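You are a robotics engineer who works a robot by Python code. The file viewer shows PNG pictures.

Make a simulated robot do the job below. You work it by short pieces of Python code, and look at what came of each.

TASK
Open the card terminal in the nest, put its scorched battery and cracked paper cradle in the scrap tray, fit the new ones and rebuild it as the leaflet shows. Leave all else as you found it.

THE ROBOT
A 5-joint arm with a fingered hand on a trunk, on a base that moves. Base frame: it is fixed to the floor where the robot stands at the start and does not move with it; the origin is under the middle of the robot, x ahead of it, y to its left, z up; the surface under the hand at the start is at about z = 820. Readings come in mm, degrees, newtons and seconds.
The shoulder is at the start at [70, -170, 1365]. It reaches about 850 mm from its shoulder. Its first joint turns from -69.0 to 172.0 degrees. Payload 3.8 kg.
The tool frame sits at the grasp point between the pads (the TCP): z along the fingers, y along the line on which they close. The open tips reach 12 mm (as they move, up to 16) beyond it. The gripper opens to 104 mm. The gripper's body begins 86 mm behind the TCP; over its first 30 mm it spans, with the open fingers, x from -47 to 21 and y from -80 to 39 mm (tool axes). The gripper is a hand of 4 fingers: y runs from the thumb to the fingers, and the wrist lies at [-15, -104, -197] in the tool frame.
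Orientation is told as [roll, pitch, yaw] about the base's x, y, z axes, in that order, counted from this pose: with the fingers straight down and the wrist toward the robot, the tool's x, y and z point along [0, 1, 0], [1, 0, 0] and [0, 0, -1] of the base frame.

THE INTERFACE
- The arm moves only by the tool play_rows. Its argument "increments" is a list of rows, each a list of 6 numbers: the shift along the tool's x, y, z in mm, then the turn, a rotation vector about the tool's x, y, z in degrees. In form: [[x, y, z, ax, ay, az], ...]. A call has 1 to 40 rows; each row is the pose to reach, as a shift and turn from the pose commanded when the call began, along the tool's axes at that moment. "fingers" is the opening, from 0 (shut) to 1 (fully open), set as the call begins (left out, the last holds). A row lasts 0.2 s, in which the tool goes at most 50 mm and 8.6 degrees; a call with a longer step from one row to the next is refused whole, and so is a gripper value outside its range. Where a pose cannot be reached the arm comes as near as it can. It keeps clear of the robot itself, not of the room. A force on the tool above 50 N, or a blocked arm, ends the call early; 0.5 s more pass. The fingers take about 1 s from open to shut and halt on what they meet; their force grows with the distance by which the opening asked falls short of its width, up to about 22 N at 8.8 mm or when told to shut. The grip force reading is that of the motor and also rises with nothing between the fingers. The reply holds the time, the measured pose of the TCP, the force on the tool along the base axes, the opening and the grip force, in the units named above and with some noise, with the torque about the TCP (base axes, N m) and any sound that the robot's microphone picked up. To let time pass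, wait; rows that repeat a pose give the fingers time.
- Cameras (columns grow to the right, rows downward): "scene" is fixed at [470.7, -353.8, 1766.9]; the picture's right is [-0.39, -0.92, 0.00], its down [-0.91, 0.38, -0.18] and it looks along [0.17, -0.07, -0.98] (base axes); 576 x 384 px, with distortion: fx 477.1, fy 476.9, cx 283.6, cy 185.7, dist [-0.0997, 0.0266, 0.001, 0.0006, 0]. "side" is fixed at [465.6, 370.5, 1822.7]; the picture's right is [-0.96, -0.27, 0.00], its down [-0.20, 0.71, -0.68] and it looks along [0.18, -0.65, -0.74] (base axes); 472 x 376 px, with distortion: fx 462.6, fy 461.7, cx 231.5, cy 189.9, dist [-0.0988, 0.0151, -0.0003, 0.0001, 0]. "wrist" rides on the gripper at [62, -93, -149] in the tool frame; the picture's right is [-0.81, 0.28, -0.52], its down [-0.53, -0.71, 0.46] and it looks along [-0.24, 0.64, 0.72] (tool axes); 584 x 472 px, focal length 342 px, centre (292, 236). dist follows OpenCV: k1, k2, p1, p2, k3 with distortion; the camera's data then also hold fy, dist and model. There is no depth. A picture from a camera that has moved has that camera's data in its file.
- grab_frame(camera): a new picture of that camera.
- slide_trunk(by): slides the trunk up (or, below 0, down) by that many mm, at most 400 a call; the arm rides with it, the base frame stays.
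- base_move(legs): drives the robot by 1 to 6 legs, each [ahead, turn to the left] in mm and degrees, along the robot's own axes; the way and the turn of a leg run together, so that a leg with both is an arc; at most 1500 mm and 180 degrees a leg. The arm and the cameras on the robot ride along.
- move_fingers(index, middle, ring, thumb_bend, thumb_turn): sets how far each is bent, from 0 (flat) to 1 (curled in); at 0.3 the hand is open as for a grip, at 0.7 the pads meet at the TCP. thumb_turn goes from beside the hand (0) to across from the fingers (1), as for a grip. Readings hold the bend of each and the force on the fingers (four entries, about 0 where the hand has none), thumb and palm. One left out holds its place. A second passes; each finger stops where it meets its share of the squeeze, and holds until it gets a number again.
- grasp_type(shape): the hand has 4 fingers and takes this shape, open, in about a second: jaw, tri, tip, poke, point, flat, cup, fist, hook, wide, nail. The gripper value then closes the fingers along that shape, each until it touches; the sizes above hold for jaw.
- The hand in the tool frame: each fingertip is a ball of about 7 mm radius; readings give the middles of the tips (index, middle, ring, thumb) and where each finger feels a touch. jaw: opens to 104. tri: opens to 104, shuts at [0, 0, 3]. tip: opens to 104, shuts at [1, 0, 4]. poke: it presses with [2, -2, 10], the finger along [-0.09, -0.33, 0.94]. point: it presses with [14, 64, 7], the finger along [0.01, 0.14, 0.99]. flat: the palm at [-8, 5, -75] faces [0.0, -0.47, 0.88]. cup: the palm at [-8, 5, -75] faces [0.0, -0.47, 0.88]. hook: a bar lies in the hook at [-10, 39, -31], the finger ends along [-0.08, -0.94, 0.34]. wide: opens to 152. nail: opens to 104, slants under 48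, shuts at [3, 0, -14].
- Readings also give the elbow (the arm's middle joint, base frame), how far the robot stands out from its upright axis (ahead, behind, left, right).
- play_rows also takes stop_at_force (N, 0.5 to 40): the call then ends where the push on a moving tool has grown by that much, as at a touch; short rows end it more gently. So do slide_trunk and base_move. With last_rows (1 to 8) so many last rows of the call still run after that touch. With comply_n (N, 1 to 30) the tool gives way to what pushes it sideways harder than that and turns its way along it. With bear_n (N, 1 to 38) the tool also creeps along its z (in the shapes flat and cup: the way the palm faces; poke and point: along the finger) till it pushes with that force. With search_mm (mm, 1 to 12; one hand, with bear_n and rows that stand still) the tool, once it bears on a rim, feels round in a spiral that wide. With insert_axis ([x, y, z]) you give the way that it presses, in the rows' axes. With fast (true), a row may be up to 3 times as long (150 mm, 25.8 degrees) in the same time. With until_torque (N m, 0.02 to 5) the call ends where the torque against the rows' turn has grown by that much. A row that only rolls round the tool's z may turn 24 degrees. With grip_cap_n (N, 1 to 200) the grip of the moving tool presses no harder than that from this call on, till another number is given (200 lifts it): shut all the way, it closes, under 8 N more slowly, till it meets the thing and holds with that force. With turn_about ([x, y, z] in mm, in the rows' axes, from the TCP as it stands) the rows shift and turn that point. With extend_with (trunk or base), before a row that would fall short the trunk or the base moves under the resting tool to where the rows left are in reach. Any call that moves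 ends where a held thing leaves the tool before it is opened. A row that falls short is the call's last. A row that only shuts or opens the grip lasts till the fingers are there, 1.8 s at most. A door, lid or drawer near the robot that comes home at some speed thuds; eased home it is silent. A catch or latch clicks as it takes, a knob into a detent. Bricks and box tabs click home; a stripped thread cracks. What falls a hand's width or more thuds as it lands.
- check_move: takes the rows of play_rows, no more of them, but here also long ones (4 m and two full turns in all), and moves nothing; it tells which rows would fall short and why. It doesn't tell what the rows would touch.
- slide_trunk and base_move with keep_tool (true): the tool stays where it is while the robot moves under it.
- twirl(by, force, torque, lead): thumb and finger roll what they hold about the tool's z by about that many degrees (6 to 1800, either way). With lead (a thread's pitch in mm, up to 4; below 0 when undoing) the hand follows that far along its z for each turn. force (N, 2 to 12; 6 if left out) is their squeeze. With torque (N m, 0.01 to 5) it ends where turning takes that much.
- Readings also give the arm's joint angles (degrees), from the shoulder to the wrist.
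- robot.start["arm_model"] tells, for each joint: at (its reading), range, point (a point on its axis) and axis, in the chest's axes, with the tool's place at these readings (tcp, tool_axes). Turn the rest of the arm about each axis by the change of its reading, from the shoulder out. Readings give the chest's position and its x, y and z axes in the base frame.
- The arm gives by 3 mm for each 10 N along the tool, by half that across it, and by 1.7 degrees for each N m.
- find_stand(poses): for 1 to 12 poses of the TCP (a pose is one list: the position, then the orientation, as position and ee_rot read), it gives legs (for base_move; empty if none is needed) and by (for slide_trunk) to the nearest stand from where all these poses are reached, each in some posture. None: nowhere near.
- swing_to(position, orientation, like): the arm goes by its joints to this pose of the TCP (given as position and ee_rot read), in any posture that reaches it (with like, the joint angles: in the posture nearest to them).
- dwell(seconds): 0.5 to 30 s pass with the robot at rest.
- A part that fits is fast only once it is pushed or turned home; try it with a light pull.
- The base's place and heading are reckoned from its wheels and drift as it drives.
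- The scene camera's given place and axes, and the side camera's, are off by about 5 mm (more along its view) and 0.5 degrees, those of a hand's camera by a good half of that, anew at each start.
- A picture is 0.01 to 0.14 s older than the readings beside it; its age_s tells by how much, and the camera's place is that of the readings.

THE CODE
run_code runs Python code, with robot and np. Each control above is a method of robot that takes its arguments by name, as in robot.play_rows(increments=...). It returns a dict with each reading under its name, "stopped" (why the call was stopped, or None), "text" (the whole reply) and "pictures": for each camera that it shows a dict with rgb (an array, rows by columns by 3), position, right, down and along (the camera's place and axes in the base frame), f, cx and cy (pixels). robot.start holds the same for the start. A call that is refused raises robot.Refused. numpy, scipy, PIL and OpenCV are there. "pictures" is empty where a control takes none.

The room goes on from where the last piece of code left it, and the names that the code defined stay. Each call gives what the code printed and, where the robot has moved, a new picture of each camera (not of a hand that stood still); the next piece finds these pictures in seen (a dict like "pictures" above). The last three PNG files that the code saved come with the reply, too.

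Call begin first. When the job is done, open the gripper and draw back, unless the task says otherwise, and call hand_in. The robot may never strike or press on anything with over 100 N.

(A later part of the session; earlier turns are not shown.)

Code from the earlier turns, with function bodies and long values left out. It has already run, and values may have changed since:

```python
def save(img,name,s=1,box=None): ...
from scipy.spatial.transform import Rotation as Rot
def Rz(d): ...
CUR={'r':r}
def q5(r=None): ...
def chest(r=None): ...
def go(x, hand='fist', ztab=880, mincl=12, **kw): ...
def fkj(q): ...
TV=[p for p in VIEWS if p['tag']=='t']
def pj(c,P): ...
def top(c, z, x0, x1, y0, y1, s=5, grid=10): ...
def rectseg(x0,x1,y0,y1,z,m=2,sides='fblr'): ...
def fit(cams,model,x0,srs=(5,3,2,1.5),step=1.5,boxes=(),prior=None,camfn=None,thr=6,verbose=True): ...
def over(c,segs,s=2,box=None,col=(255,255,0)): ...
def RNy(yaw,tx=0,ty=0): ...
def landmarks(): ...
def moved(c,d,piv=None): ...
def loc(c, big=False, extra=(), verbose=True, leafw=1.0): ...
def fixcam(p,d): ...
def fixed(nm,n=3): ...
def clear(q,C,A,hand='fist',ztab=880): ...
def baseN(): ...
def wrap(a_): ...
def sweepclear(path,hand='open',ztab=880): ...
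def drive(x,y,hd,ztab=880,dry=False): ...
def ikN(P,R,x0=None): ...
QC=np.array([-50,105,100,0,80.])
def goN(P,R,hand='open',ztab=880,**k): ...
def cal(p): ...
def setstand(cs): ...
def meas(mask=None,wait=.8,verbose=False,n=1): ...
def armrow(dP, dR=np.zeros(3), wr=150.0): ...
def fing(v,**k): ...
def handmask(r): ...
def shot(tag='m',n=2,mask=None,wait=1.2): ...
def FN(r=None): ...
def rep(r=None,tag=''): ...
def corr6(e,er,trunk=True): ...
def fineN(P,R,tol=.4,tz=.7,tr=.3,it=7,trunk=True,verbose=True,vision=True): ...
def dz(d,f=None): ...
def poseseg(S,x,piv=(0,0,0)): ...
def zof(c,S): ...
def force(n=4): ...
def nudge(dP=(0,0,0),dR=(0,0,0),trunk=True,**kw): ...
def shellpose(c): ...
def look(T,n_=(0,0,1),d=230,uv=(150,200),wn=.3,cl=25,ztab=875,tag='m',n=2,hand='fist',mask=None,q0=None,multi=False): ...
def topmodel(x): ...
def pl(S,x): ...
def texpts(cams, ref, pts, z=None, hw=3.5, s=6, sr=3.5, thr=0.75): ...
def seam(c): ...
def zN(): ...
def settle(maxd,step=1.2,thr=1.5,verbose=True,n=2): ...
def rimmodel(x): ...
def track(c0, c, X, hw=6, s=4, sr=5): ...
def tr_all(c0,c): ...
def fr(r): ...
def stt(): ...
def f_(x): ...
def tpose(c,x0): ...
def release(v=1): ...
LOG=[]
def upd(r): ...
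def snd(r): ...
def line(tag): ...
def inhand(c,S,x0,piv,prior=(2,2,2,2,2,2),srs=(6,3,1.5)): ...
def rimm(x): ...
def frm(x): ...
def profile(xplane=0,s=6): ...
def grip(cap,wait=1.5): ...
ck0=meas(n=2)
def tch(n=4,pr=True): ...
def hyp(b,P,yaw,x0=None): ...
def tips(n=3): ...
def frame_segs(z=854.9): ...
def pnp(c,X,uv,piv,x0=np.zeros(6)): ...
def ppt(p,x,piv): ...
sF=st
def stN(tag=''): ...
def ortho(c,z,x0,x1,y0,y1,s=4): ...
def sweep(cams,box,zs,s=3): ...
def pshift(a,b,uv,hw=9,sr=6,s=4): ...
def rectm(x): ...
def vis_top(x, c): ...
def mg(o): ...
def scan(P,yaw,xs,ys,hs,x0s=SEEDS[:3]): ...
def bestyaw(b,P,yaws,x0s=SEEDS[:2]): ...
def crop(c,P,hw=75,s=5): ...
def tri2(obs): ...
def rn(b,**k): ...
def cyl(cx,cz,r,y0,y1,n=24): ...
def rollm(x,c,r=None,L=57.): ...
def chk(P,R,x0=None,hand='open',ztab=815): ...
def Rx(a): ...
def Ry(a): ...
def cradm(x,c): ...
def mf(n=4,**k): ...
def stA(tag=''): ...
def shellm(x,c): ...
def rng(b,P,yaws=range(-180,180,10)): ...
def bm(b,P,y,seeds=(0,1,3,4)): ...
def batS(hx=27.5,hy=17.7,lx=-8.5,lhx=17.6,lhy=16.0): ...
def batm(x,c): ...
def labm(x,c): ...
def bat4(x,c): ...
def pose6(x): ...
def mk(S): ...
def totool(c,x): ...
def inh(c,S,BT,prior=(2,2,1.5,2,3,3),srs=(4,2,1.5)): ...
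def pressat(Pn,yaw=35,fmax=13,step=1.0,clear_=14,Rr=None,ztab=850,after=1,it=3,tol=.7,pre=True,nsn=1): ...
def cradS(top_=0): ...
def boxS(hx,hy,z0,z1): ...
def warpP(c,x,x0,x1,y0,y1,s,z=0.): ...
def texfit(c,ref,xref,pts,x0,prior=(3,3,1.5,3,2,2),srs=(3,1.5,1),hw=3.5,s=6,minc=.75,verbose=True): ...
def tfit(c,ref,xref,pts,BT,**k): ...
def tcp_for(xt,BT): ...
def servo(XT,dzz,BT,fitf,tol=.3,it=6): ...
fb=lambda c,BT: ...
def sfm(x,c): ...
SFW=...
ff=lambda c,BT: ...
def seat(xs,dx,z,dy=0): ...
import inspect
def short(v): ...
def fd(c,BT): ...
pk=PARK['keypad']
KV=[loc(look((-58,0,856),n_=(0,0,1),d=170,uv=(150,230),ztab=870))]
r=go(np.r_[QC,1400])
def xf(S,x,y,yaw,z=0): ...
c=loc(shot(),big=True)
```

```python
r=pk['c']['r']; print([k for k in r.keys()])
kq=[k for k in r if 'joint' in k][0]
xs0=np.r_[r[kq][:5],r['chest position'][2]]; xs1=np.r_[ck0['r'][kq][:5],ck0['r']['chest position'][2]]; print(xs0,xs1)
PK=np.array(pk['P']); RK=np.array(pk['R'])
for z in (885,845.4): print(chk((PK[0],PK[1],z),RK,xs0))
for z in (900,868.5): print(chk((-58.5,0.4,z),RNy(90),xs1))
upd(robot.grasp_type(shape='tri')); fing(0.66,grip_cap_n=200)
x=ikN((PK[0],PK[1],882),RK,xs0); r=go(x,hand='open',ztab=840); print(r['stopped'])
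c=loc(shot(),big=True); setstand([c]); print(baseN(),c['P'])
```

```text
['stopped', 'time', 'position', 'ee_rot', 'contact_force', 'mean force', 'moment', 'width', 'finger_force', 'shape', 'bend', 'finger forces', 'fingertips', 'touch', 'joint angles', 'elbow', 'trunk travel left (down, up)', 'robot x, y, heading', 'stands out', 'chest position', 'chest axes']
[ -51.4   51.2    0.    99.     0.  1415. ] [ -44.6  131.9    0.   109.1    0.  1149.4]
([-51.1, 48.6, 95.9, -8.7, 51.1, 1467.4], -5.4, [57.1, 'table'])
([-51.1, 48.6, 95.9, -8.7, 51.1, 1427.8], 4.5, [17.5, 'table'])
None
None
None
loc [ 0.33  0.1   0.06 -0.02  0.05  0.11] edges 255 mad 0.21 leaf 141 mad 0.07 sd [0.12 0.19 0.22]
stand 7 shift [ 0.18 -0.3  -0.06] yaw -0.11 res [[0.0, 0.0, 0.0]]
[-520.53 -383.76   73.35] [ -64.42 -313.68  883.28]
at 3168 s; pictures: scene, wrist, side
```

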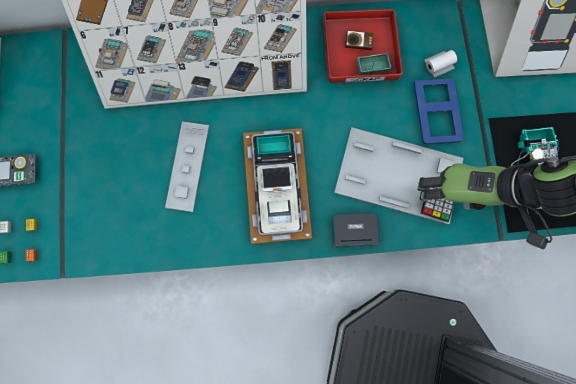

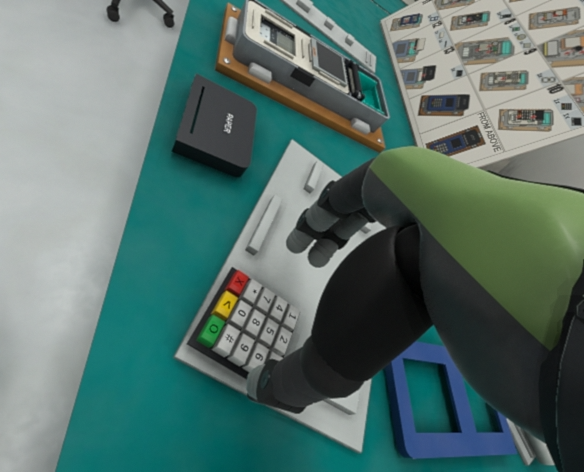

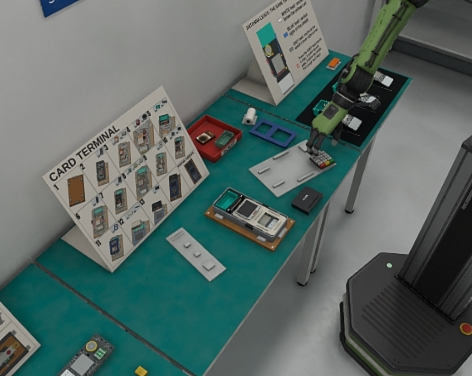

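```python
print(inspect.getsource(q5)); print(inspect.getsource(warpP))
xfk0=fit([ck0],mk(SFW),[-30,0,854.7,0,0,0],prior=[2,2,.1,2,.05,.05])
print([ (i,np.round(cc['P'],0).tolist()) for i,cc in enumerate(TV)] if isinstance(TV,list) else type(TV))
save(np.hstack([top(ck0,865.6,-100,-15,-42,42,9),top(ck0,857.4,-100,-15,-42,42,9)]),'a.png')
```

```text
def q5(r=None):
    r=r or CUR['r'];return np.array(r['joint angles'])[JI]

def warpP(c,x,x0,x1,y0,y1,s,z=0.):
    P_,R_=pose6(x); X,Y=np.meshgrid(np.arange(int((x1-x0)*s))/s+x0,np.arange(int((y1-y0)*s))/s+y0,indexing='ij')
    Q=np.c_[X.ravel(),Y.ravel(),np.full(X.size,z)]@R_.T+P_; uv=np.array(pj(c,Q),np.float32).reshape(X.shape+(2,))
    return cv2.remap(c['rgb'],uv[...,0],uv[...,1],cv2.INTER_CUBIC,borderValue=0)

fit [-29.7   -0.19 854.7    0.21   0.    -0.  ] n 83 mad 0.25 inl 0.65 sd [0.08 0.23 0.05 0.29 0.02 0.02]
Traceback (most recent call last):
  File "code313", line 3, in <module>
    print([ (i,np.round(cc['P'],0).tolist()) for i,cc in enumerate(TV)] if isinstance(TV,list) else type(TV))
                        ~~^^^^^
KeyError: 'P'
at 3168 s; pictures: none, as the robot has not moved
```

```python
xref=np.array([-57.8,0.03,865.6,0.11,0,0])
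BK=totool(ck0,xref); print(BK[0])
P_=pk['c']['P']+pk['c']['R']@BK[0]; print(P_)
xg=np.r_[P_,-20,0,0]
fl=lambda im: np.ascontiguousarray(im[::-1,::-1])
save(np.hstack([top(ck0,865.6,-100,-15,-42,42,7),top(ck0,857.4,-100,-15,-42,42,7),fl(warpP(c,xg,-42.2,42.8,-42,42,7))]),'a.png')
```

```text
[-0.74 -0.37  2.92]
[ -65.94 -313.46  842.51]
at 3168 s; pictures: a.png
```

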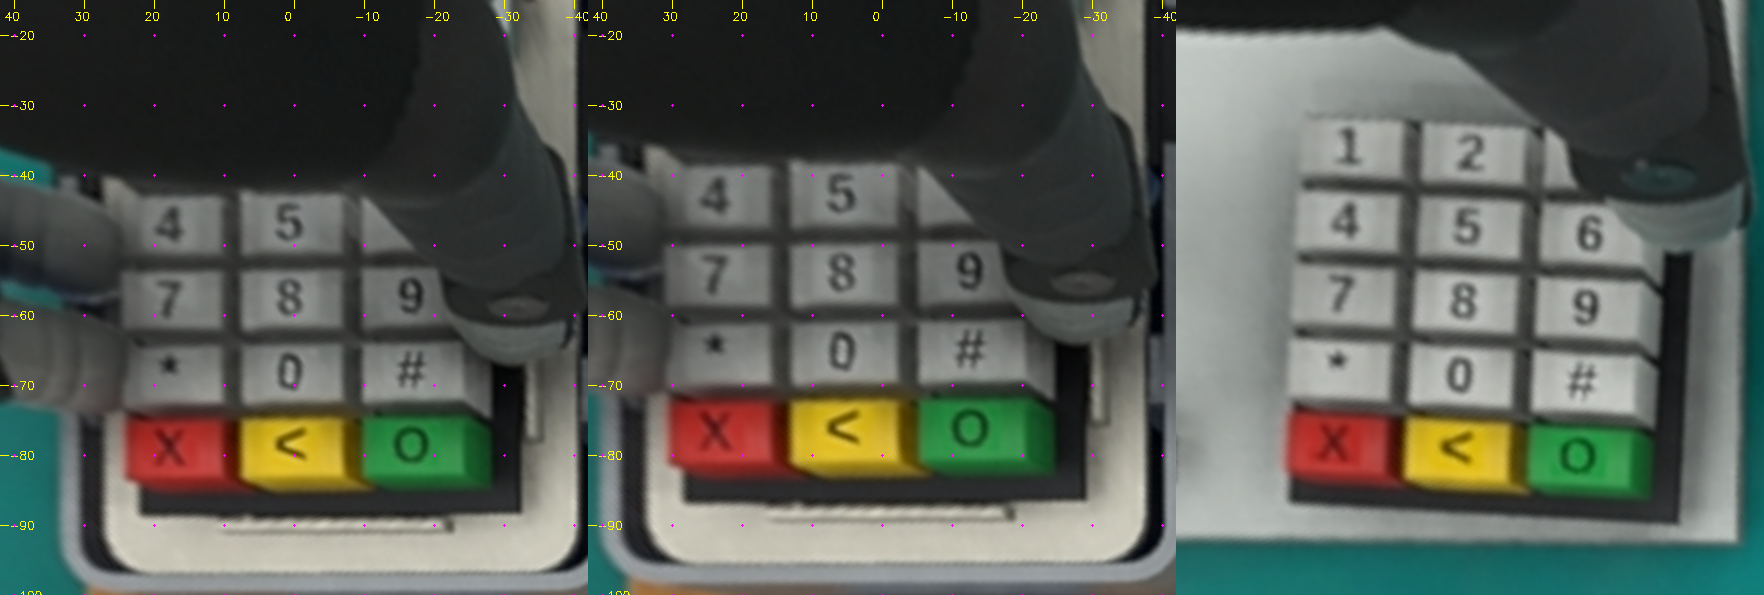

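```python
KREF=np.array([-57.8,0.0,866.3,0.11,0,0])
KP=[(dx,dy,0) for dx in (10.6,0,-10.6,-21.2) for dy in (17.3,0,-17.3) if not (dy<-1 and dx>-1)]
BK=totool(ck0,KREF); print(BK[0])
xg=np.r_[pk['c']['P']+pk['c']['R']@BK[0],-21,0,0]
xkp=texfit(pk['c_open'],ck0,KREF,KP,xg,prior=(3,3,1.5,3,1,1))
xk1=texfit(c,ck0,KREF,KP,xkp,prior=(3,3,.5,3,.5,.5))
Pt,Rt=tcp_for(np.r_[xk1[:4],0,0],BK); print(Pt,Rot.from_matrix(Rt@RNy(0).T).as_euler('ZYX',degrees=True), Rot.from_matrix(ck0['R']@RNy(0).T).as_euler('ZYX',degrees=True))
print(ck0['r']['fingertips'],ck0['r']['touch'])
x0=np.r_[q5(),chest()[0][2]]; print(x0, chk(Pt,Rt,x0), chk(Pt+[0,0,40],Rt,x0))
xs1=np.r_[q5(ck0['r']),ck0['r']['chest position'][2]]
for z in (900,868.5): print(chk((-58.5,0.4,z),RNy(90),xs1))
```

```text
[-0.74 -0.4   2.22]
tex [ -66.05 -313.81  843.29  -19.61    1.14    0.04] n 10 / 10 rms px 0.07 sd [0.35 0.28 0.6  0.17 0.47 0.43]
tex [ -66.35 -313.    843.21  -23.16    1.25   -0.12] n 10 / 10 rms px 0.09 sd [0.19 0.17 0.42 0.19 0.37 0.41]
[ -66.87 -312.34  845.43] [66.82 -0.15  0.05] [90.09 -0.15  0.05]
[[7.6, 30.0, 4.4], [-8.8, 32.0, 3.4], [-24.8, -5.3, -65.1], [0.2, -31.0, 3.4]] [[7.5, 27.3, 7.0], [-5.3, 30.5, 11.2], None, [-0.4, -25.5, 2.9]]
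[ -51.3   49.    96.1   -8.9   51.6 1464. ] ([-49.2, 45.8, 94.6, -10.0, 50.9, 1437.5], 2.1, [17.6, 'table']) ([-49.2, 45.8, 94.6, -10.0, 50.9, 1477.5], -7.9, [57.6, 'table'])
([-45.9, 129.3, 110.4, -7.5, 116.6, 1197.8], 17.7, [72.0, 'table'])
([-45.9, 129.3, 110.4, -7.5, 116.6, 1166.3], 17.7, [40.5, 'table'])
at 3168 s; pictures: none, as the robot has not moved
```

```python
x=ikN(Pt+[0,0,18],Rt,x0); r=go(x,hand='open',ztab=820); print(r['stopped'])
c=fineN(Pt+[0,0,16],Rt,tol=.35,tz=1.5,tr=.25,it=4)
xk1=texfit(c,ck0,KREF,KP,xk1,prior=(3,3,.3,3,.5,.5)); print(totool(c,xk1)[0]-BK[0])
F=settle(c['P'][2]-Pt[2],step=3,thr=1.5)
c=meas(); xk1=texfit(c,ck0,KREF,KP,xk1,prior=(3,3,.3,3,.5,.5)); print(totool(c,xk1)[0]-BK[0],c['P']); sF('down')
```

```text
None
fine 1 err [-0.08  0.17 -0.2 ] [ 0.06 -0.17  0.24]
tex [ -66.38 -313.    843.23  -23.01    1.38   -0.04] n 10 / 10 rms px 0.08 sd [0.16 0.12 0.27 0.17 0.33 0.36]
[-0.08 -0.22 15.77]
settle 858.0:-0.2 855.0:-0.4 852.1:-0.8 848.7:-0.2 846.3:0.5 845.1:0.0 F [ 0.73 -0.28  0.    0.    0.    0.  ]
tex [ -66.5  -313.19  843.18  -23.02    1.29    0.05] n 10 / 10 rms px 0.08 sd [0.17 0.13 0.27 0.16 0.31 0.34]
[ 0.4   0.35 -0.24] [ -66.79 -313.01  845.16]
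down z 845.2 F [ 0.3  0.3 -1. ] M [-0.01  0.03  0.01] ff [0.0, 0.0, 0.0, 0.0, 0.1, 0.0] w 68.9 gf 0.0
at 3178 s; pictures: scene, wrist, side
```

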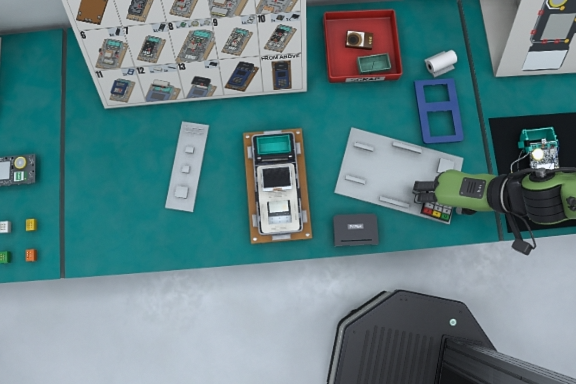

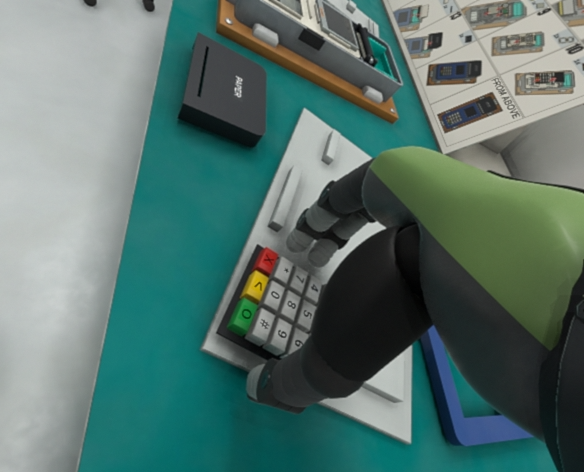

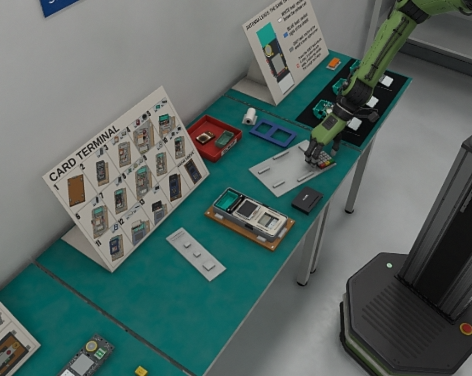

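```python
ckr=c; KR2=np.r_[xk1[:4],0,0]
S_KB=rectseg(-29.1,29.1,-29.0,29.0,-8.9,m=2,sides='fr')
xb=fit([ckr],mk([([-29.1,-27,-8.9],[-29.1,27,-8.9]),([-27,-29,-8.9],[-10,-29,-8.9])]),KR2,prior=[2,2,.05,2,.05,.05]); print(Rz(-KR2[3])@(xb[:3]-KR2[:3]),xb[3]-KR2[3])
xb=fit([ck0],mk([([-29.1,-27,-8.9],[-29.1,27,-8.9]),([-27,-29,-8.9],[-10,-29,-8.9])]),KREF,prior=[2,2,.05,2,.05,.05]); print(Rz(-KREF[3])@(xb[:3]-KREF[:3]),xb[3]-KREF[3])
grip(7); tch(2)
c=meas(); x=texfit(c,ckr,KR2,KP,KR2,prior=(3,3,1,3,2,2)); BT=totool(c,x); print(BT[0])
dz(4); sF('up'); c=meas(); x=tfit(c,ckr,KR2,KP,BT); BT=totool(c,x); print(BT[0],c['P'])
```

```text
fit [ -66.49 -313.4   843.18  -23.06    0.     -0.  ] n 46 mad 0.03 inl 1.00 sd [0.06 0.09 0.02 0.17 0.02 0.02]
[ 0.09 -0.19 -0.  ] -0.039762360815021935
fit [-58.26  -0.31 866.3   -0.19   0.     0.  ] n 44 mad 0.19 inl 0.82 sd [0.08 0.2  0.02 0.44 0.02 0.02]
[-0.46 -0.31 -0.  ] -0.300278546049921
grip w 44.5 7.1 [3.1, 4.9, 0.0, 0.1, 7.0, 0.0] tips [[10.0, 29.2, 4.6], [-8.3, 29.2, 4.2], [-24.6, -5.9, -62.7], [0.9, -32.4, 3.2]] touch [[9.6, 23.6, 5.6], [-7.1, 25.2, 8.2], None, [0.2, -26.8, 3.1]] F [ 0.95 -0.31  2.2 ]
   idx tip [10.  29.2  4.6] touch [ 9.9 24.1  4.8] d [-0.1 -5.1  0.2] f 3.0
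   mid tip [-8.3 29.2  4.2] touch [-7.6 25.   7.9] d [ 0.7 -4.2  3.7] f 4.8
   thb tip [  0.9 -32.4   3.2] touch [  0.6 -27.3   2.7] d [-0.2  5.1 -0.5] f 7.2
   w 44.2 gf 6.9 z 845.9 F [ 1.8 -1.4  3.4]
tex [ -67.17 -314.44  843.38  -23.7    -0.85   -0.06] n 10 / 10 rms px 0.07 sd [0.33 0.24 0.55 0.16 0.43 0.43]
[-0.4  -2.01  2.04]
up z 850.2 F [-0.   0.7  0.4] M [-0.02  0.01  0.  ] ff [3.3, 3.9, 0.0, 0.1, 6.8, 0.0] w 44.2 gf 6.8
tex [ -67.22 -314.26  847.1   -24.26   -0.94    1.2 ] n 10 / 10 rms px 0.09 sd [0.36 0.26 0.62 0.17 0.45 0.45]
[ 0.03 -2.23  1.95] [ -66.31 -312.22  849.04]
at 3184 s; pictures: scene, wrist, side
```

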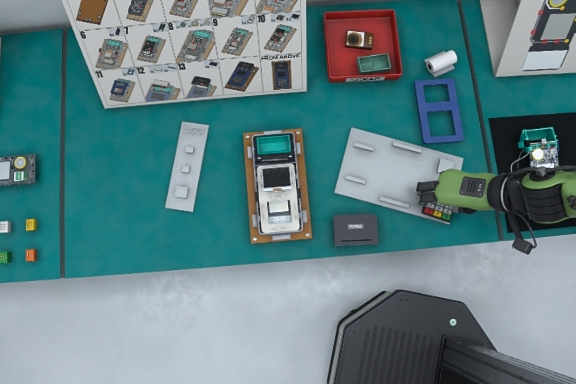

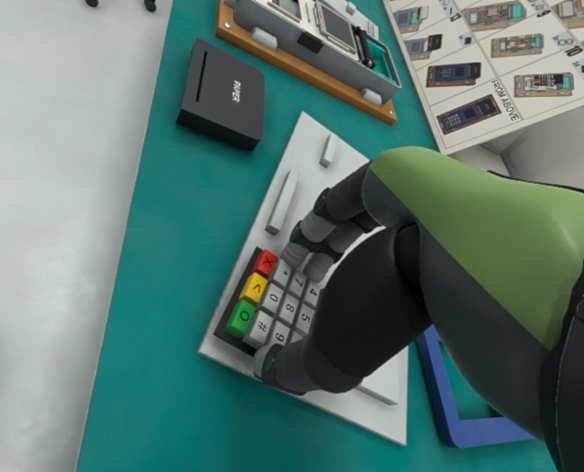

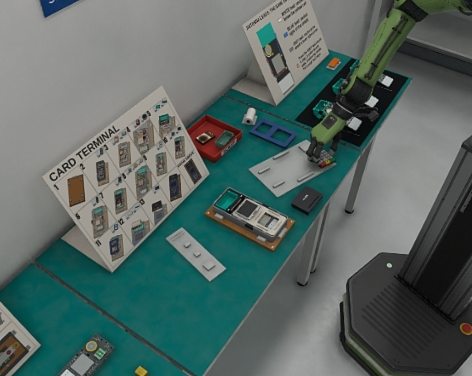

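```python
dz(30)
XT=np.array([-58.9,0,866.3,0.0,0,0])
P_,R_=tcp_for(XT+[0,0,22,0,0,0],BT); print(P_,Rot.from_matrix(R_@RNy(0).T).as_euler('ZYX',degrees=True))
x0=np.r_[q5(),chest()[0][2]]; W=[]
for y,dy in ((-250,-19),(-180,-13),(-100,-6),(0,0)):
    Pw=np.array([P_[0],P_[1]+y,884. if y<-200 else 890]); Rw=Rz(dy)@R_
    x=ikN(Pw,Rw,x0); print(chk(Pw,Rw,x0,ztab=840)); x0=x; W.append(x)
for x in W:
    r=go(x,hand='open',ztab=840,mm=14,deg=3); print(r['stopped'],r['width'],r['finger forces'])
    if r['stopped'] or r['width']<40: break
c=meas(verbose=True); x=tfit(c,ckr,KR2,KP,BT); BT=totool(c,x); print(BT[0], c['P'])
xf1=fit([c],mk(SFW),[-30.3,0,854.7,0,0,0],prior=[2,2,.1,2,.05,.05])
save(over(c,mk(SFW)(xf1,c),2),'a.png')
```

```text
[-58.95   2.2  890.28] [90.99 -0.79 -1.11]
([-51.2, 60.4, 108.3, -20.2, 60.8, 1405.9], 10.0, [32.0, 'table'])
([-52.5, 82.1, 117.3, -25.3, 77.8, 1339.1], 13.5, [38.0, 'table'])
([-50.9, 105.6, 118.1, -21.7, 95.8, 1273.6], 15.1, [38.0, 'table'])
([-45.2, 129.2, 111.1, -8.4, 115.1, 1183.5], 17.8, [38.0, 'table'])
None 44.9 [2.9, 4.4, 0.1, 0.0, 6.8, 0.0]
None 45.3 [2.9, 4.3, 0.0, 0.0, 7.0, 0.1]
None 45.3 [3.1, 4.2, 0.1, 0.0, 7.0, 0.0]
None 45.2 [2.8, 4.1, 0.0, 0.1, 6.9, 0.0]
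loc [ 0.22 -0.65 -0.14 -0.   -0.   -0.02] edges 79 mad 0.12 leaf 0 mad 0.00 sd [0.13 0.1  0.35]
tex [-58.27   0.52 888.29   0.37   0.17  -0.24] n 10 / 10 rms px 0.10 sd [0.24 0.39 0.59 0.17 0.44 0.43]
[-0.48 -2.13  1.71] [-58.82   2.63 890.02]
fit [-30.92  -1.39 854.69  -1.62  -0.     0.  ] n 113 mad 0.63 inl 0.48 sd [0.11 0.25 0.05 0.31 0.02 0.02]
at 3201 s; pictures: scene, wrist, side, a.png
```

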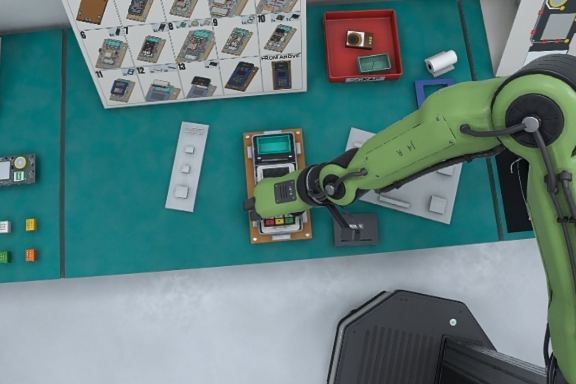

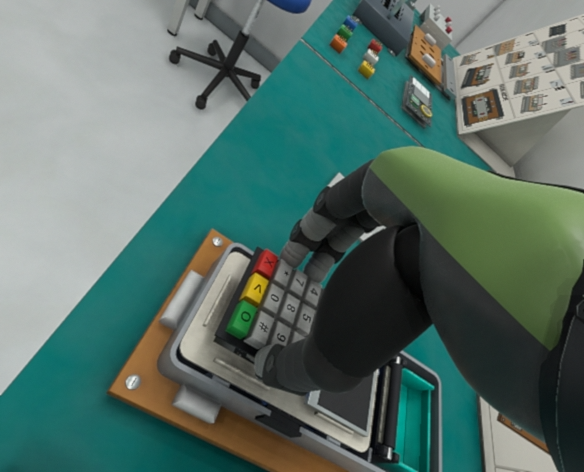

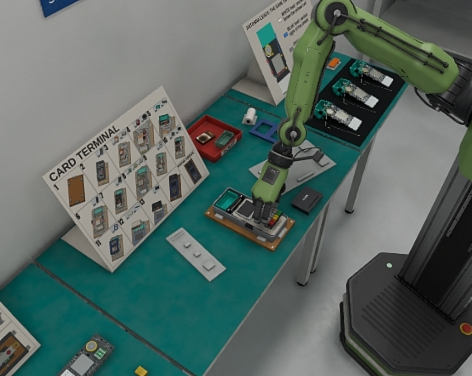

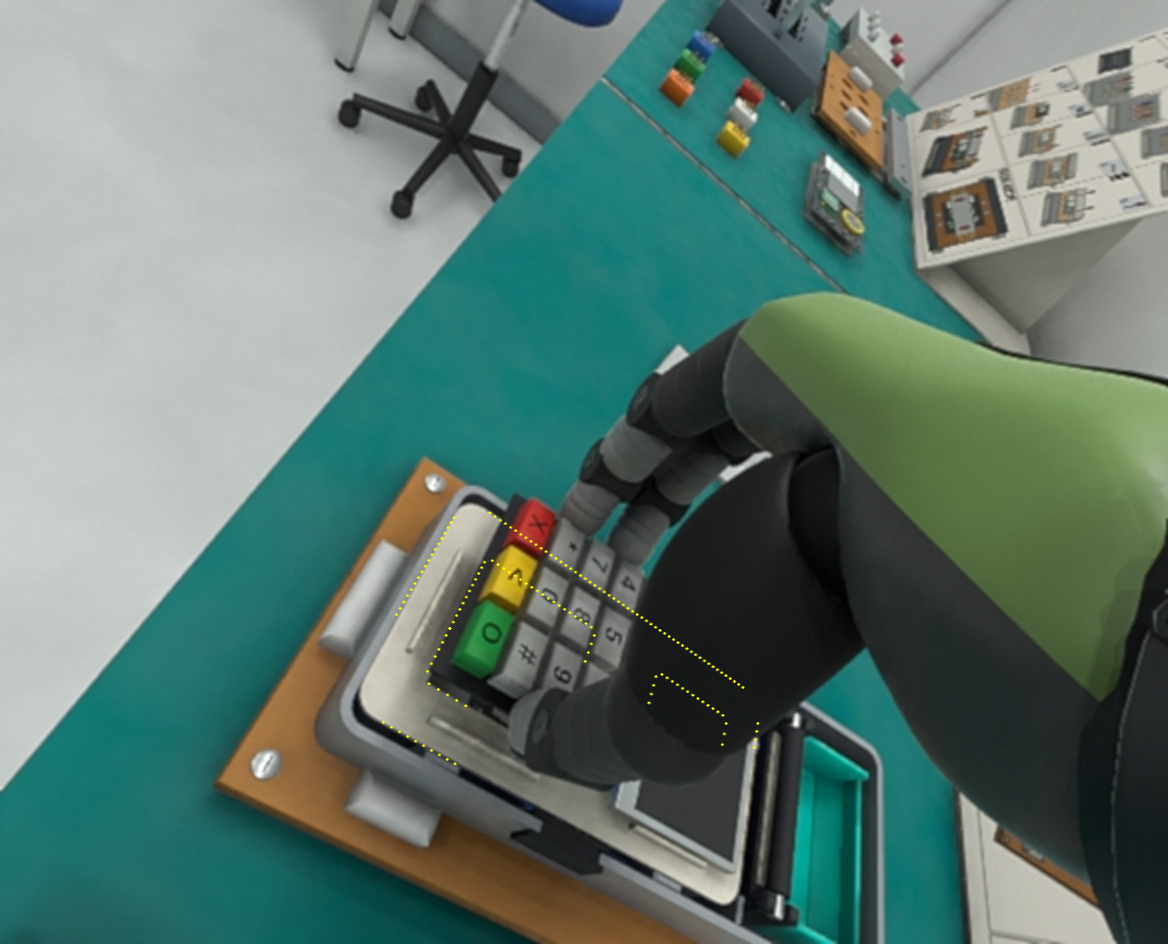

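```python
print([(np.round(a,1).tolist(),np.round(b,1).tolist()) for a,b in SFW])
def fk(c,BT): return tfit(c,ckr,KR2,KP,BT,prior=(1,1,.3,2,1.5,1.5))
BT=(np.r_[BT[0][:2],1.9],BT[1])
c,x=servo(XT,6,BT,fk,tol=.25,it=5)
save(np.hstack([top(c,857.5,-100,-45,-45,35,11),top(ck0,857.5,-100,-45,-45,35,11)]),'a.png')
save(np.hstack([top(c,857.4+x[2]-866.3,-100,-45,-45,35,11),top(KV[0],857.5,-100,-45,-45,35,11)]),'b.png')
```

```text
[([-56.0, 36.2, 0.0], [56.0, 36.2, 0.0]), ([-65.2, -10.0, 0.0], [-65.2, 27.0, 0.0]), ([65.2, 18.0, 0.0], [65.2, 27.0, 0.0]), ([-48.0, 21.7, 0.0], [-8.5, 21.7, 0.0]), ([-50.0, -5.0, 0.0], [-50.0, 19.7, 0.0]), ([-6.5, 10.0, 0.0], [-6.5, 19.7, 0.0]), ([21.8, 21.7, 0.0], [49.5, 21.7, 0.0]), ([19.8, 10.0, 0.0], [19.8, 19.7, 0.0]), ([51.5, 12.0, 0.0], [51.5, 19.7, 0.0]), ([-54.0, -36.2, 0.0], [-32.0, -36.2, 0.0]), ([-48.0, -21.7, 0.0], [-36.0, -21.7, 0.0]), ([-50.0, -19.0, 0.0], [-50.0, -5.0, 0.0])]
Traceback (most recent call last):
  File "code22", line 10, in fused
    Pf,Rf=fkw(q5(r),C_,A_)
          ~~~^^^^^^^^^^^^^
  File "code9", line 6, in fkw
    p,r_,pts=fk(q,True)
             ~~^^^^^^^^
  File "code319", line 2, in fk
    def fk(c,BT): return tfit(c,ckr,KR2,KP,BT,prior=(1,1,.3,2,1.5,1.5))
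                         ~~~~^^^^^^^^^^^^^^^^^^^^^^^^^^^^^^^^^^^^^^^^^^
  File "code273", line 8, in tfit
    P_=c['P']+c['R']@BT[0]; R_=c['R']@BT[1]; e=Rot.from_matrix(R_).as_euler('ZYX',degrees=True)
       ~^^^^^
IndexError: only integers, slices (`:`), ellipsis (`...`), numpy.newaxis (`None`) and integer or boolean arrays are valid indices
at 3203 s; pictures: scene, wrist, side
```

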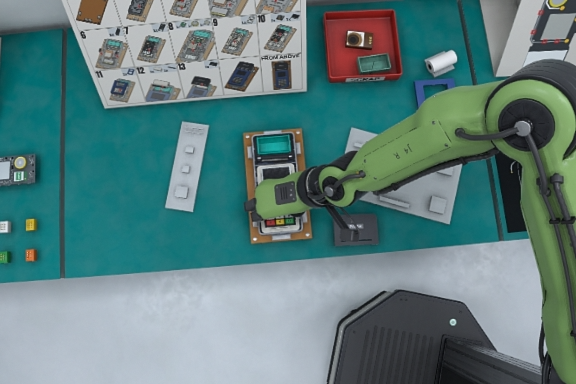

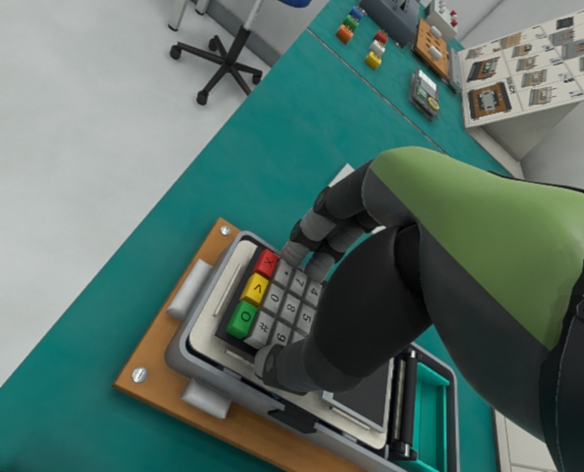

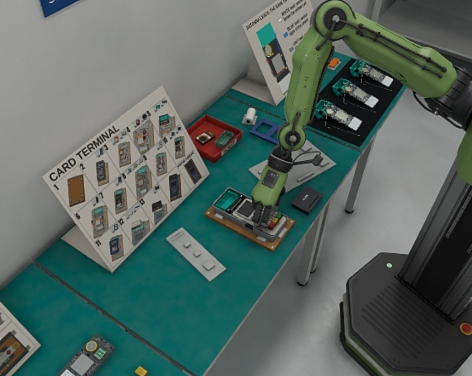

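```python
import linecache,re
SRC={k:''.join(v[2]) for k,v in linecache.cache.items() if k.startswith('code') and len(v)>2}
for k,s_ in SRC.items():
    for m in re.finditer(r'^def (fk|xf|fd)\(.*(\n[ \t]+.*)*',s_,re.M): print('##',k,'\n',m.group(0))
```

```text
## code3 
 def fk(q5,full=False):
    R=np.eye(3);t=np.zeros(3);pts=[]
    for k,i in enumerate(JI):
        pts.append(R@PT[i]+t)
        Ri=rv(AX[i],q5[k]-Q0[i]);ti=PT[i]-Ri@PT[i]
        t=R@ti+t;R=R@Ri
    if full: return R@T0+t,R@RT0,pts
    return R@T0+t,R@RT0
## code16 
 def fk(q,full=False):
    p,r_,pts,ax=fkj(q);return (p,r_,pts) if full else (p,r_)
## code24 
 def xf(segs,x,y,yaw,z=0):
    R=Rz(yaw);t=np.array([x,y,z],float);return [(R@np.array(a_,float)+t,R@np.array(b_,float)+t) for a_,b_ in segs]
## code28 
 def xf(segs,x,y,yaw,z=0):
    R=rod(np.array([0,0,1.]),np.radians(yaw));t=np.array([x,y,z],float);return [(R@np.array(s_[0],float)+t,R@np.array(s_[1],float)+t)+tuple(s_[2:]) for s_ in segs]
## code283 
 def xf(S,cx,cy,yaw):
    Rr=Rz(yaw); t=np.array([cx,cy,0.]); return [(Rr@np.array(s_[0],float)+t,Rr@np.array(s_[1],float)+t)+tuple(s_[2:]) for s_ in S]
## code304 
 def fd(c,BT): return inh(c,S_DISP,BT,prior=(1,1,.3,2,3,2))
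## code311 
 def xf(S,x,y,yaw,z=0):
    R_=Rz(yaw); return [(R_@np.array(s_[0],float)+[x,y,z],R_@np.array(s_[1],float)+[x,y,z])+tuple(s_[2:]) for s_ in S]
## code319 
 def fk(c,BT): return tfit(c,ckr,KR2,KP,BT,prior=(1,1,.3,2,1.5,1.5))
at 3203 s; pictures: none, as the robot has not moved
```

```python
def fk(q,full=False):
    p,r_,pts,ax=fkj(q);return (p,r_,pts) if full else (p,r_)
import types
HELP={k:v for k,v in globals().items() if isinstance(v,types.FunctionType)}
def restore():
    for k,v in HELP.items():
        if globals().get(k) is not v: print('restored',k); globals()[k]=v
def f_key(c,BT): return tfit(c,ckr,KR2,KP,BT,prior=(1,1,.3,2,1.5,1.5))
sF('now')
c,x=servo(XT,6,BT,f_key,tol=.25,it=5)
save(np.hstack([top(c,857.5,-100,-45,-45,35,11),top(ck0,857.5,-100,-45,-45,35,11)]),'a.png')
save(np.hstack([top(c,857.4+x[2]-866.3,-100,-45,-45,35,11),top(KV[0],857.5,-100,-45,-45,35,11)]),'b.png')
```

```text
now z 876.9 F [-0.8 -0.3 -0.2] M [-0.01 -0.01 -0.02] ff [2.9, 4.2, 0.0, 0.1, 6.9, 0.0] w 45.2 gf 7.3
fine 5 err [-0.82  0.19  0.12] [-0.11  0.15 -0.28]
tex [-60.16   0.63 872.4   -0.9   -0.69   0.06] n 10 / 10 rms px 0.05 sd [0.11 0.18 0.27 0.16 0.34 0.4 ]
   in hand [-0.06 -1.69  1.91] err [-1.26  0.63  6.1  -0.9  -0.69  0.06]
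at 3214 s; pictures: scene, wrist, side, a.png, b.png
```

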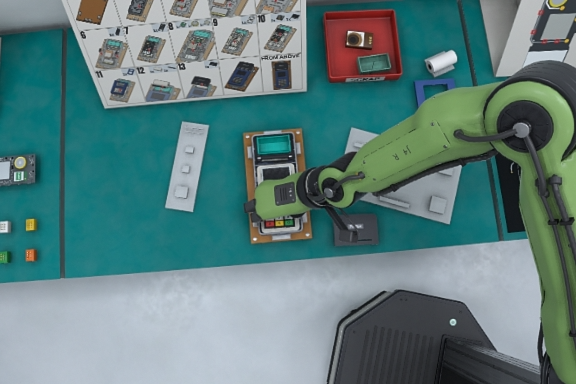

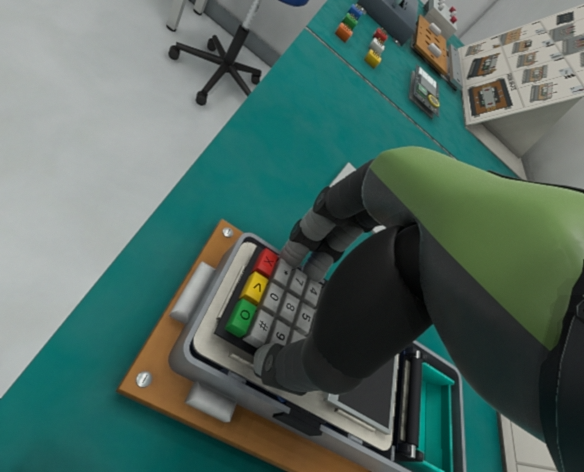

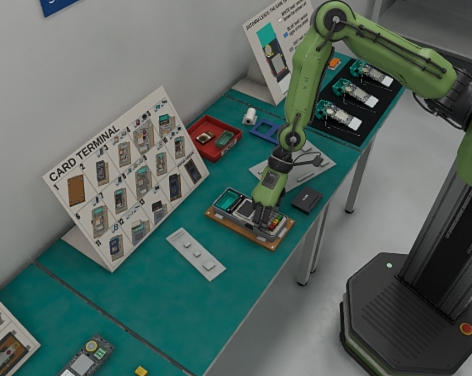

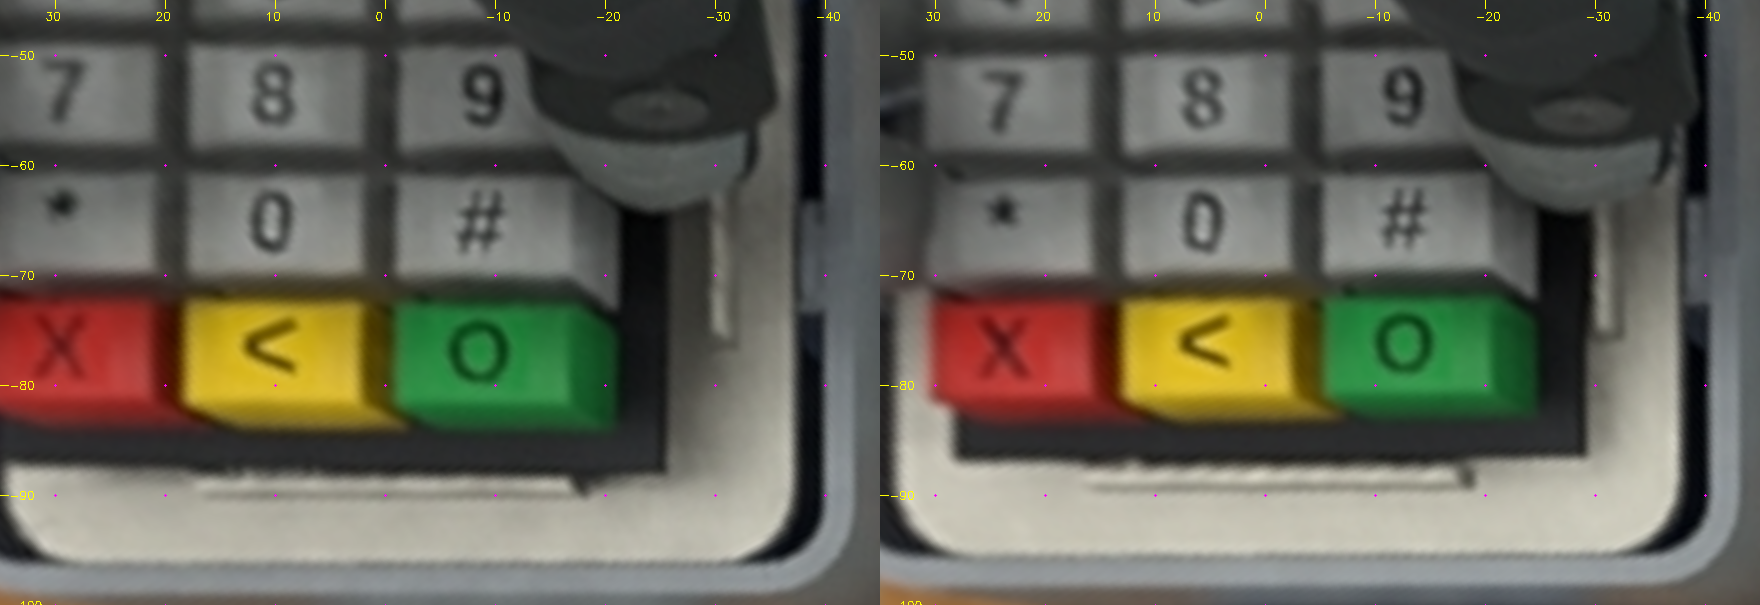

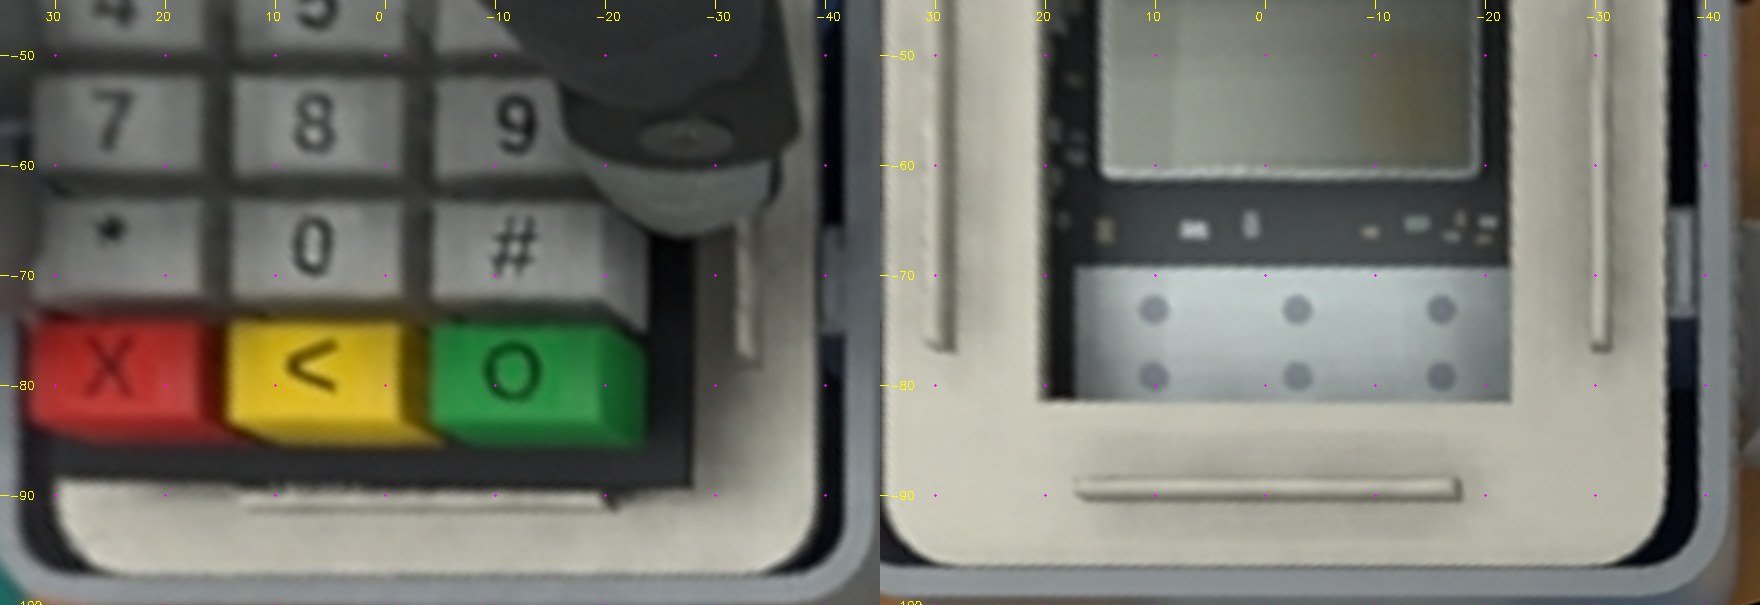

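```python
XT=np.array([-58.7,0.1,866.3,0.0,0,0])
BT=totool(c,x)
c,x=servo(XT,5,BT,f_key,tol=.25,it=6)
B2=totool(c,x); print(B2[0]-BT[0])
```

```text
fine 2 err [ 0.1  -0.16 -0.31] [ 0.12 -0.04  0.08]
tex [-58.62  -0.31 870.96   0.29   0.4   -1.22] n 10 / 10 rms px 0.09 sd [0.11 0.18 0.27 0.17 0.35 0.42]
   in hand [-0.03 -1.94  1.93] err [ 0.08 -0.41  4.66  0.29  0.4  -1.22]
[ 0.02 -0.25  0.02]
at 3219 s; pictures: scene, wrist, side
```

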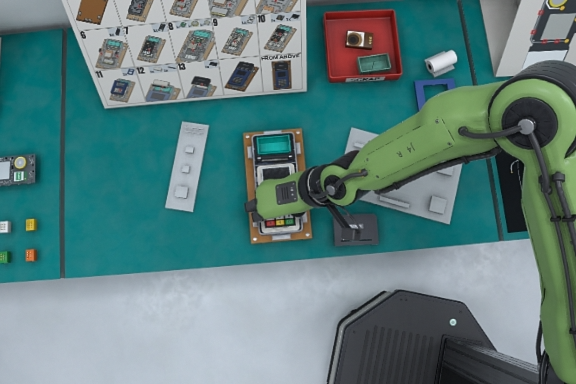

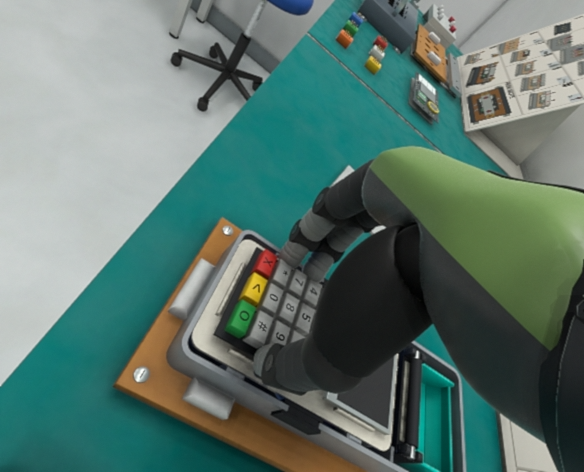

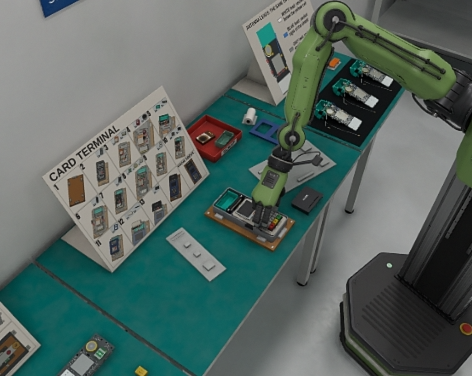

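```python
n0=len(LOG); BT=B2
nudge((0,0.3,0),trunk=False)
for i in range(7):
    dz(-1.0); F=force(2); c=meas(wait=.5); x=tfit(c,ckr,KR2,KP,BT,prior=(1,1,.6,2,2,2)); print('   P',np.round(c['P'],2),'F',np.round(F[:3],1),'inhand',np.round(totool(c,x)[0],2),CUR['r']['finger forces'])
    if F[2]>1.5 or x[2]<866.3: break
print(LOG[n0:])
save(np.hstack([top(c,857.5,-100,-45,-45,35,11),top(ck0,857.5,-100,-45,-45,35,11)]),'a.png')
```

```text
tex [-58.42  -0.38 870.08   0.31   0.61  -1.3 ] n 10 / 10 rms px 0.09 sd [0.17 0.28 0.42 0.17 0.39 0.43]
   P [-58.54   1.48 872.09] F [-0.3 -0.1 -0.4] inhand [-0.05 -1.91  1.97] [2.6, 4.3, 0.0, 0.1, 6.9, 0.0]
tex [-58.74   0.12 869.49   0.33   0.59  -1.68] n 10 / 10 rms px 0.07 sd [0.17 0.29 0.43 0.17 0.4  0.43]
   P [-58.9    1.99 871.63] F [ 0.1 -0.4 -0.5] inhand [-0.09 -1.93  2.1 ] [2.6, 4.2, 0.0, 0.0, 6.9, 0.1]
tex [-58.53  -0.12 868.22   0.14   0.5   -1.88] n 10 / 10 rms px 0.07 sd [0.17 0.29 0.43 0.17 0.41 0.43]
   P [-58.66   1.77 870.41] F [ 0.1 -0.7  1. ] inhand [-0.06 -1.93  2.15] [2.5, 5.5, 0.0, 0.0, 7.5, 0.0]
tex [-58.61  -0.4  867.98   0.51   0.34  -2.38] n 10 / 10 rms px 0.07 sd [0.17 0.28 0.42 0.17 0.41 0.43]
   P [-58.87   1.58 870.09] F [-0.1 -0.8  2.2] inhand [-0.19 -2.03  2.08] [2.6, 6.3, 0.1, 0.0, 8.1, 0.0]
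[]
at 3228 s; pictures: scene, wrist, side, a.png
```

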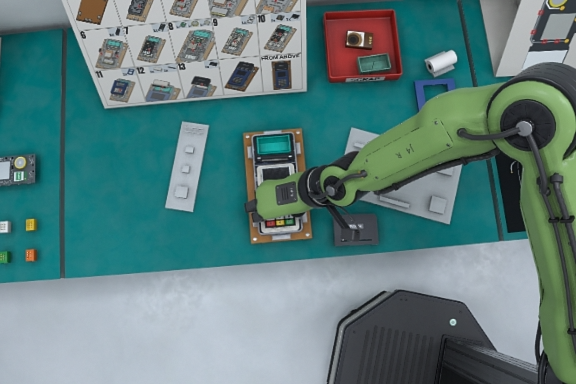

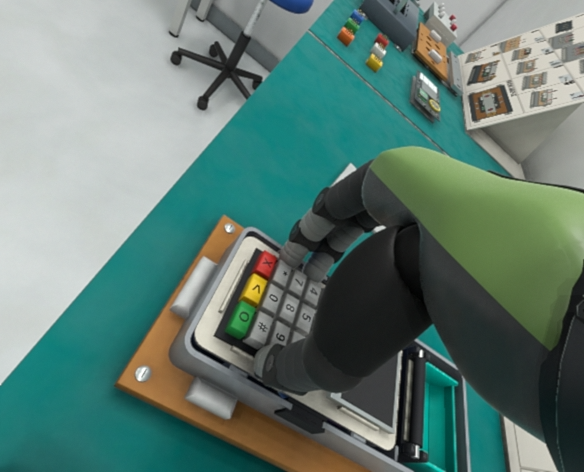

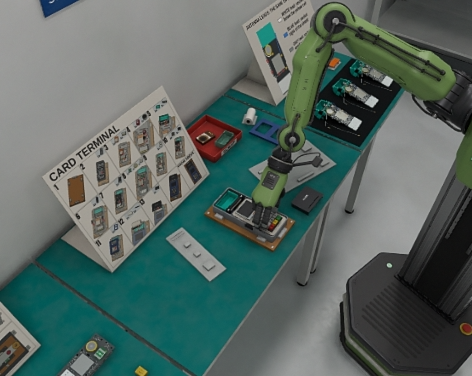

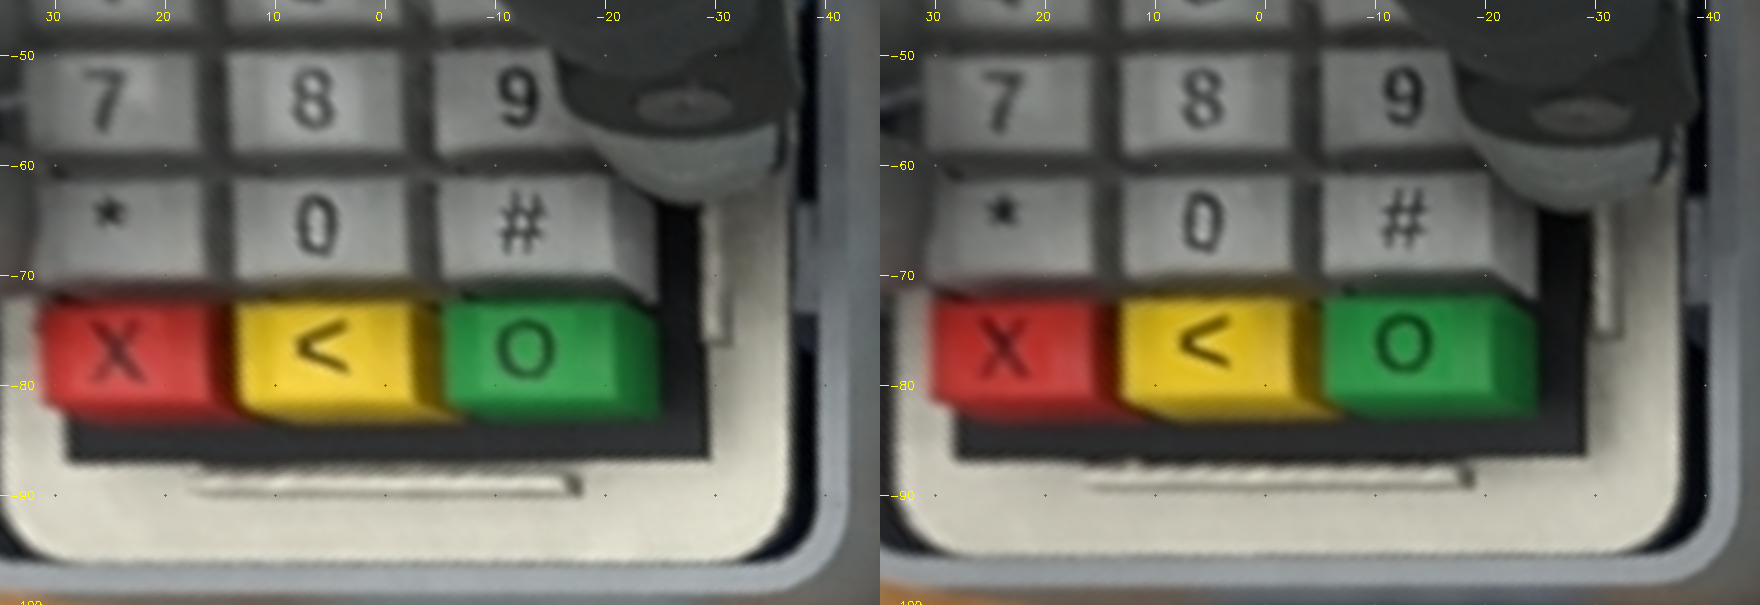

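```python
stN('before')
dz(2); nudge((-0.3,1.1,0),trunk=False)
for i in range(6):
    F=force(2); c=meas(wait=.5); x=tfit(c,ckr,KR2,KP,BT,prior=(1,1,.6,2,2,2)); print('   P',np.round(c['P'],2),'F',np.round(F[:3],1),'inhand',np.round(totool(c,x)[0],2),CUR['r']['finger forces'])
    if F[2]>1.8 or x[2]<866.3: break
    dz(-1.0)
stN('after')
save(np.hstack([top(c,857.5,-100,-45,-45,35,11),top(ck0,857.5,-100,-45,-45,35,11)]),'a.png')
```

```text
before z 870.8 F [-0.7 -0.4  3. ] M [-0.02 -0.01 -0.02] ff [2.7, 6.0, 0.0, 0.1, 8.2, 0.1] w 44.3 gf 6.8
    P [-58.7   1.6 870.1] touch [[-69.1, 25.8, 865.1], [-52.3, 27.6, 862.3], [-58.1, -25.5, 865.7]] tips [[-67.8, 29.9, 866.9], [-57.8, -30.4, 866.1]]
tex [-59.03   0.35 868.45   0.37   0.16  -2.11] n 10 / 10 rms px 0.11 sd [0.18 0.3  0.46 0.17 0.42 0.45]
   P [-59.16   2.73 870.64] F [ 0.2 -1.7  0.1] inhand [-0.05 -2.41  2.16] [2.4, 3.8, 0.1, 0.0, 7.3, 0.0]
tex [-58.77   0.35 868.48   0.05   0.04  -0.8 ] n 10 / 10 rms px 0.09 sd [0.17 0.29 0.44 0.17 0.42 0.44]
   P [-58.98   2.63 870.6 ] F [-0.3 -0.7  0.8] inhand [-0.13 -2.31  2.09] [2.8, 3.5, 0.0, 0.1, 7.1, 0.0]
tex [-58.73   0.56 867.42   0.05   0.01  -1.4 ] n 10 / 10 rms px 0.09 sd [0.18 0.29 0.45 0.17 0.42 0.44]
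   P [-58.96   2.73 869.59] F [-0.5 -0.9  2.8] inhand [-0.15 -2.2   2.14] [2.8, 4.3, 0.0, 0.0, 9.0, 0.0]
after z 869.7 F [ 0.6 -0.4  2.4] M [-0.09 -0.    0.  ] ff [2.9, 4.3, 0.0, 0.0, 9.0, 0.1] w 44.6 gf 6.9
    P [-59.    2.7 869.6] touch [[-67.6, 25.8, 864.8], [-50.5, 27.2, 864.6], [-58.3, -25.2, 864.6]] tips [[-67.7, 31.7, 866.0], [-58.6, -29.2, 865.9]]
at 3240 s; pictures: scene, wrist, side, a.png
```

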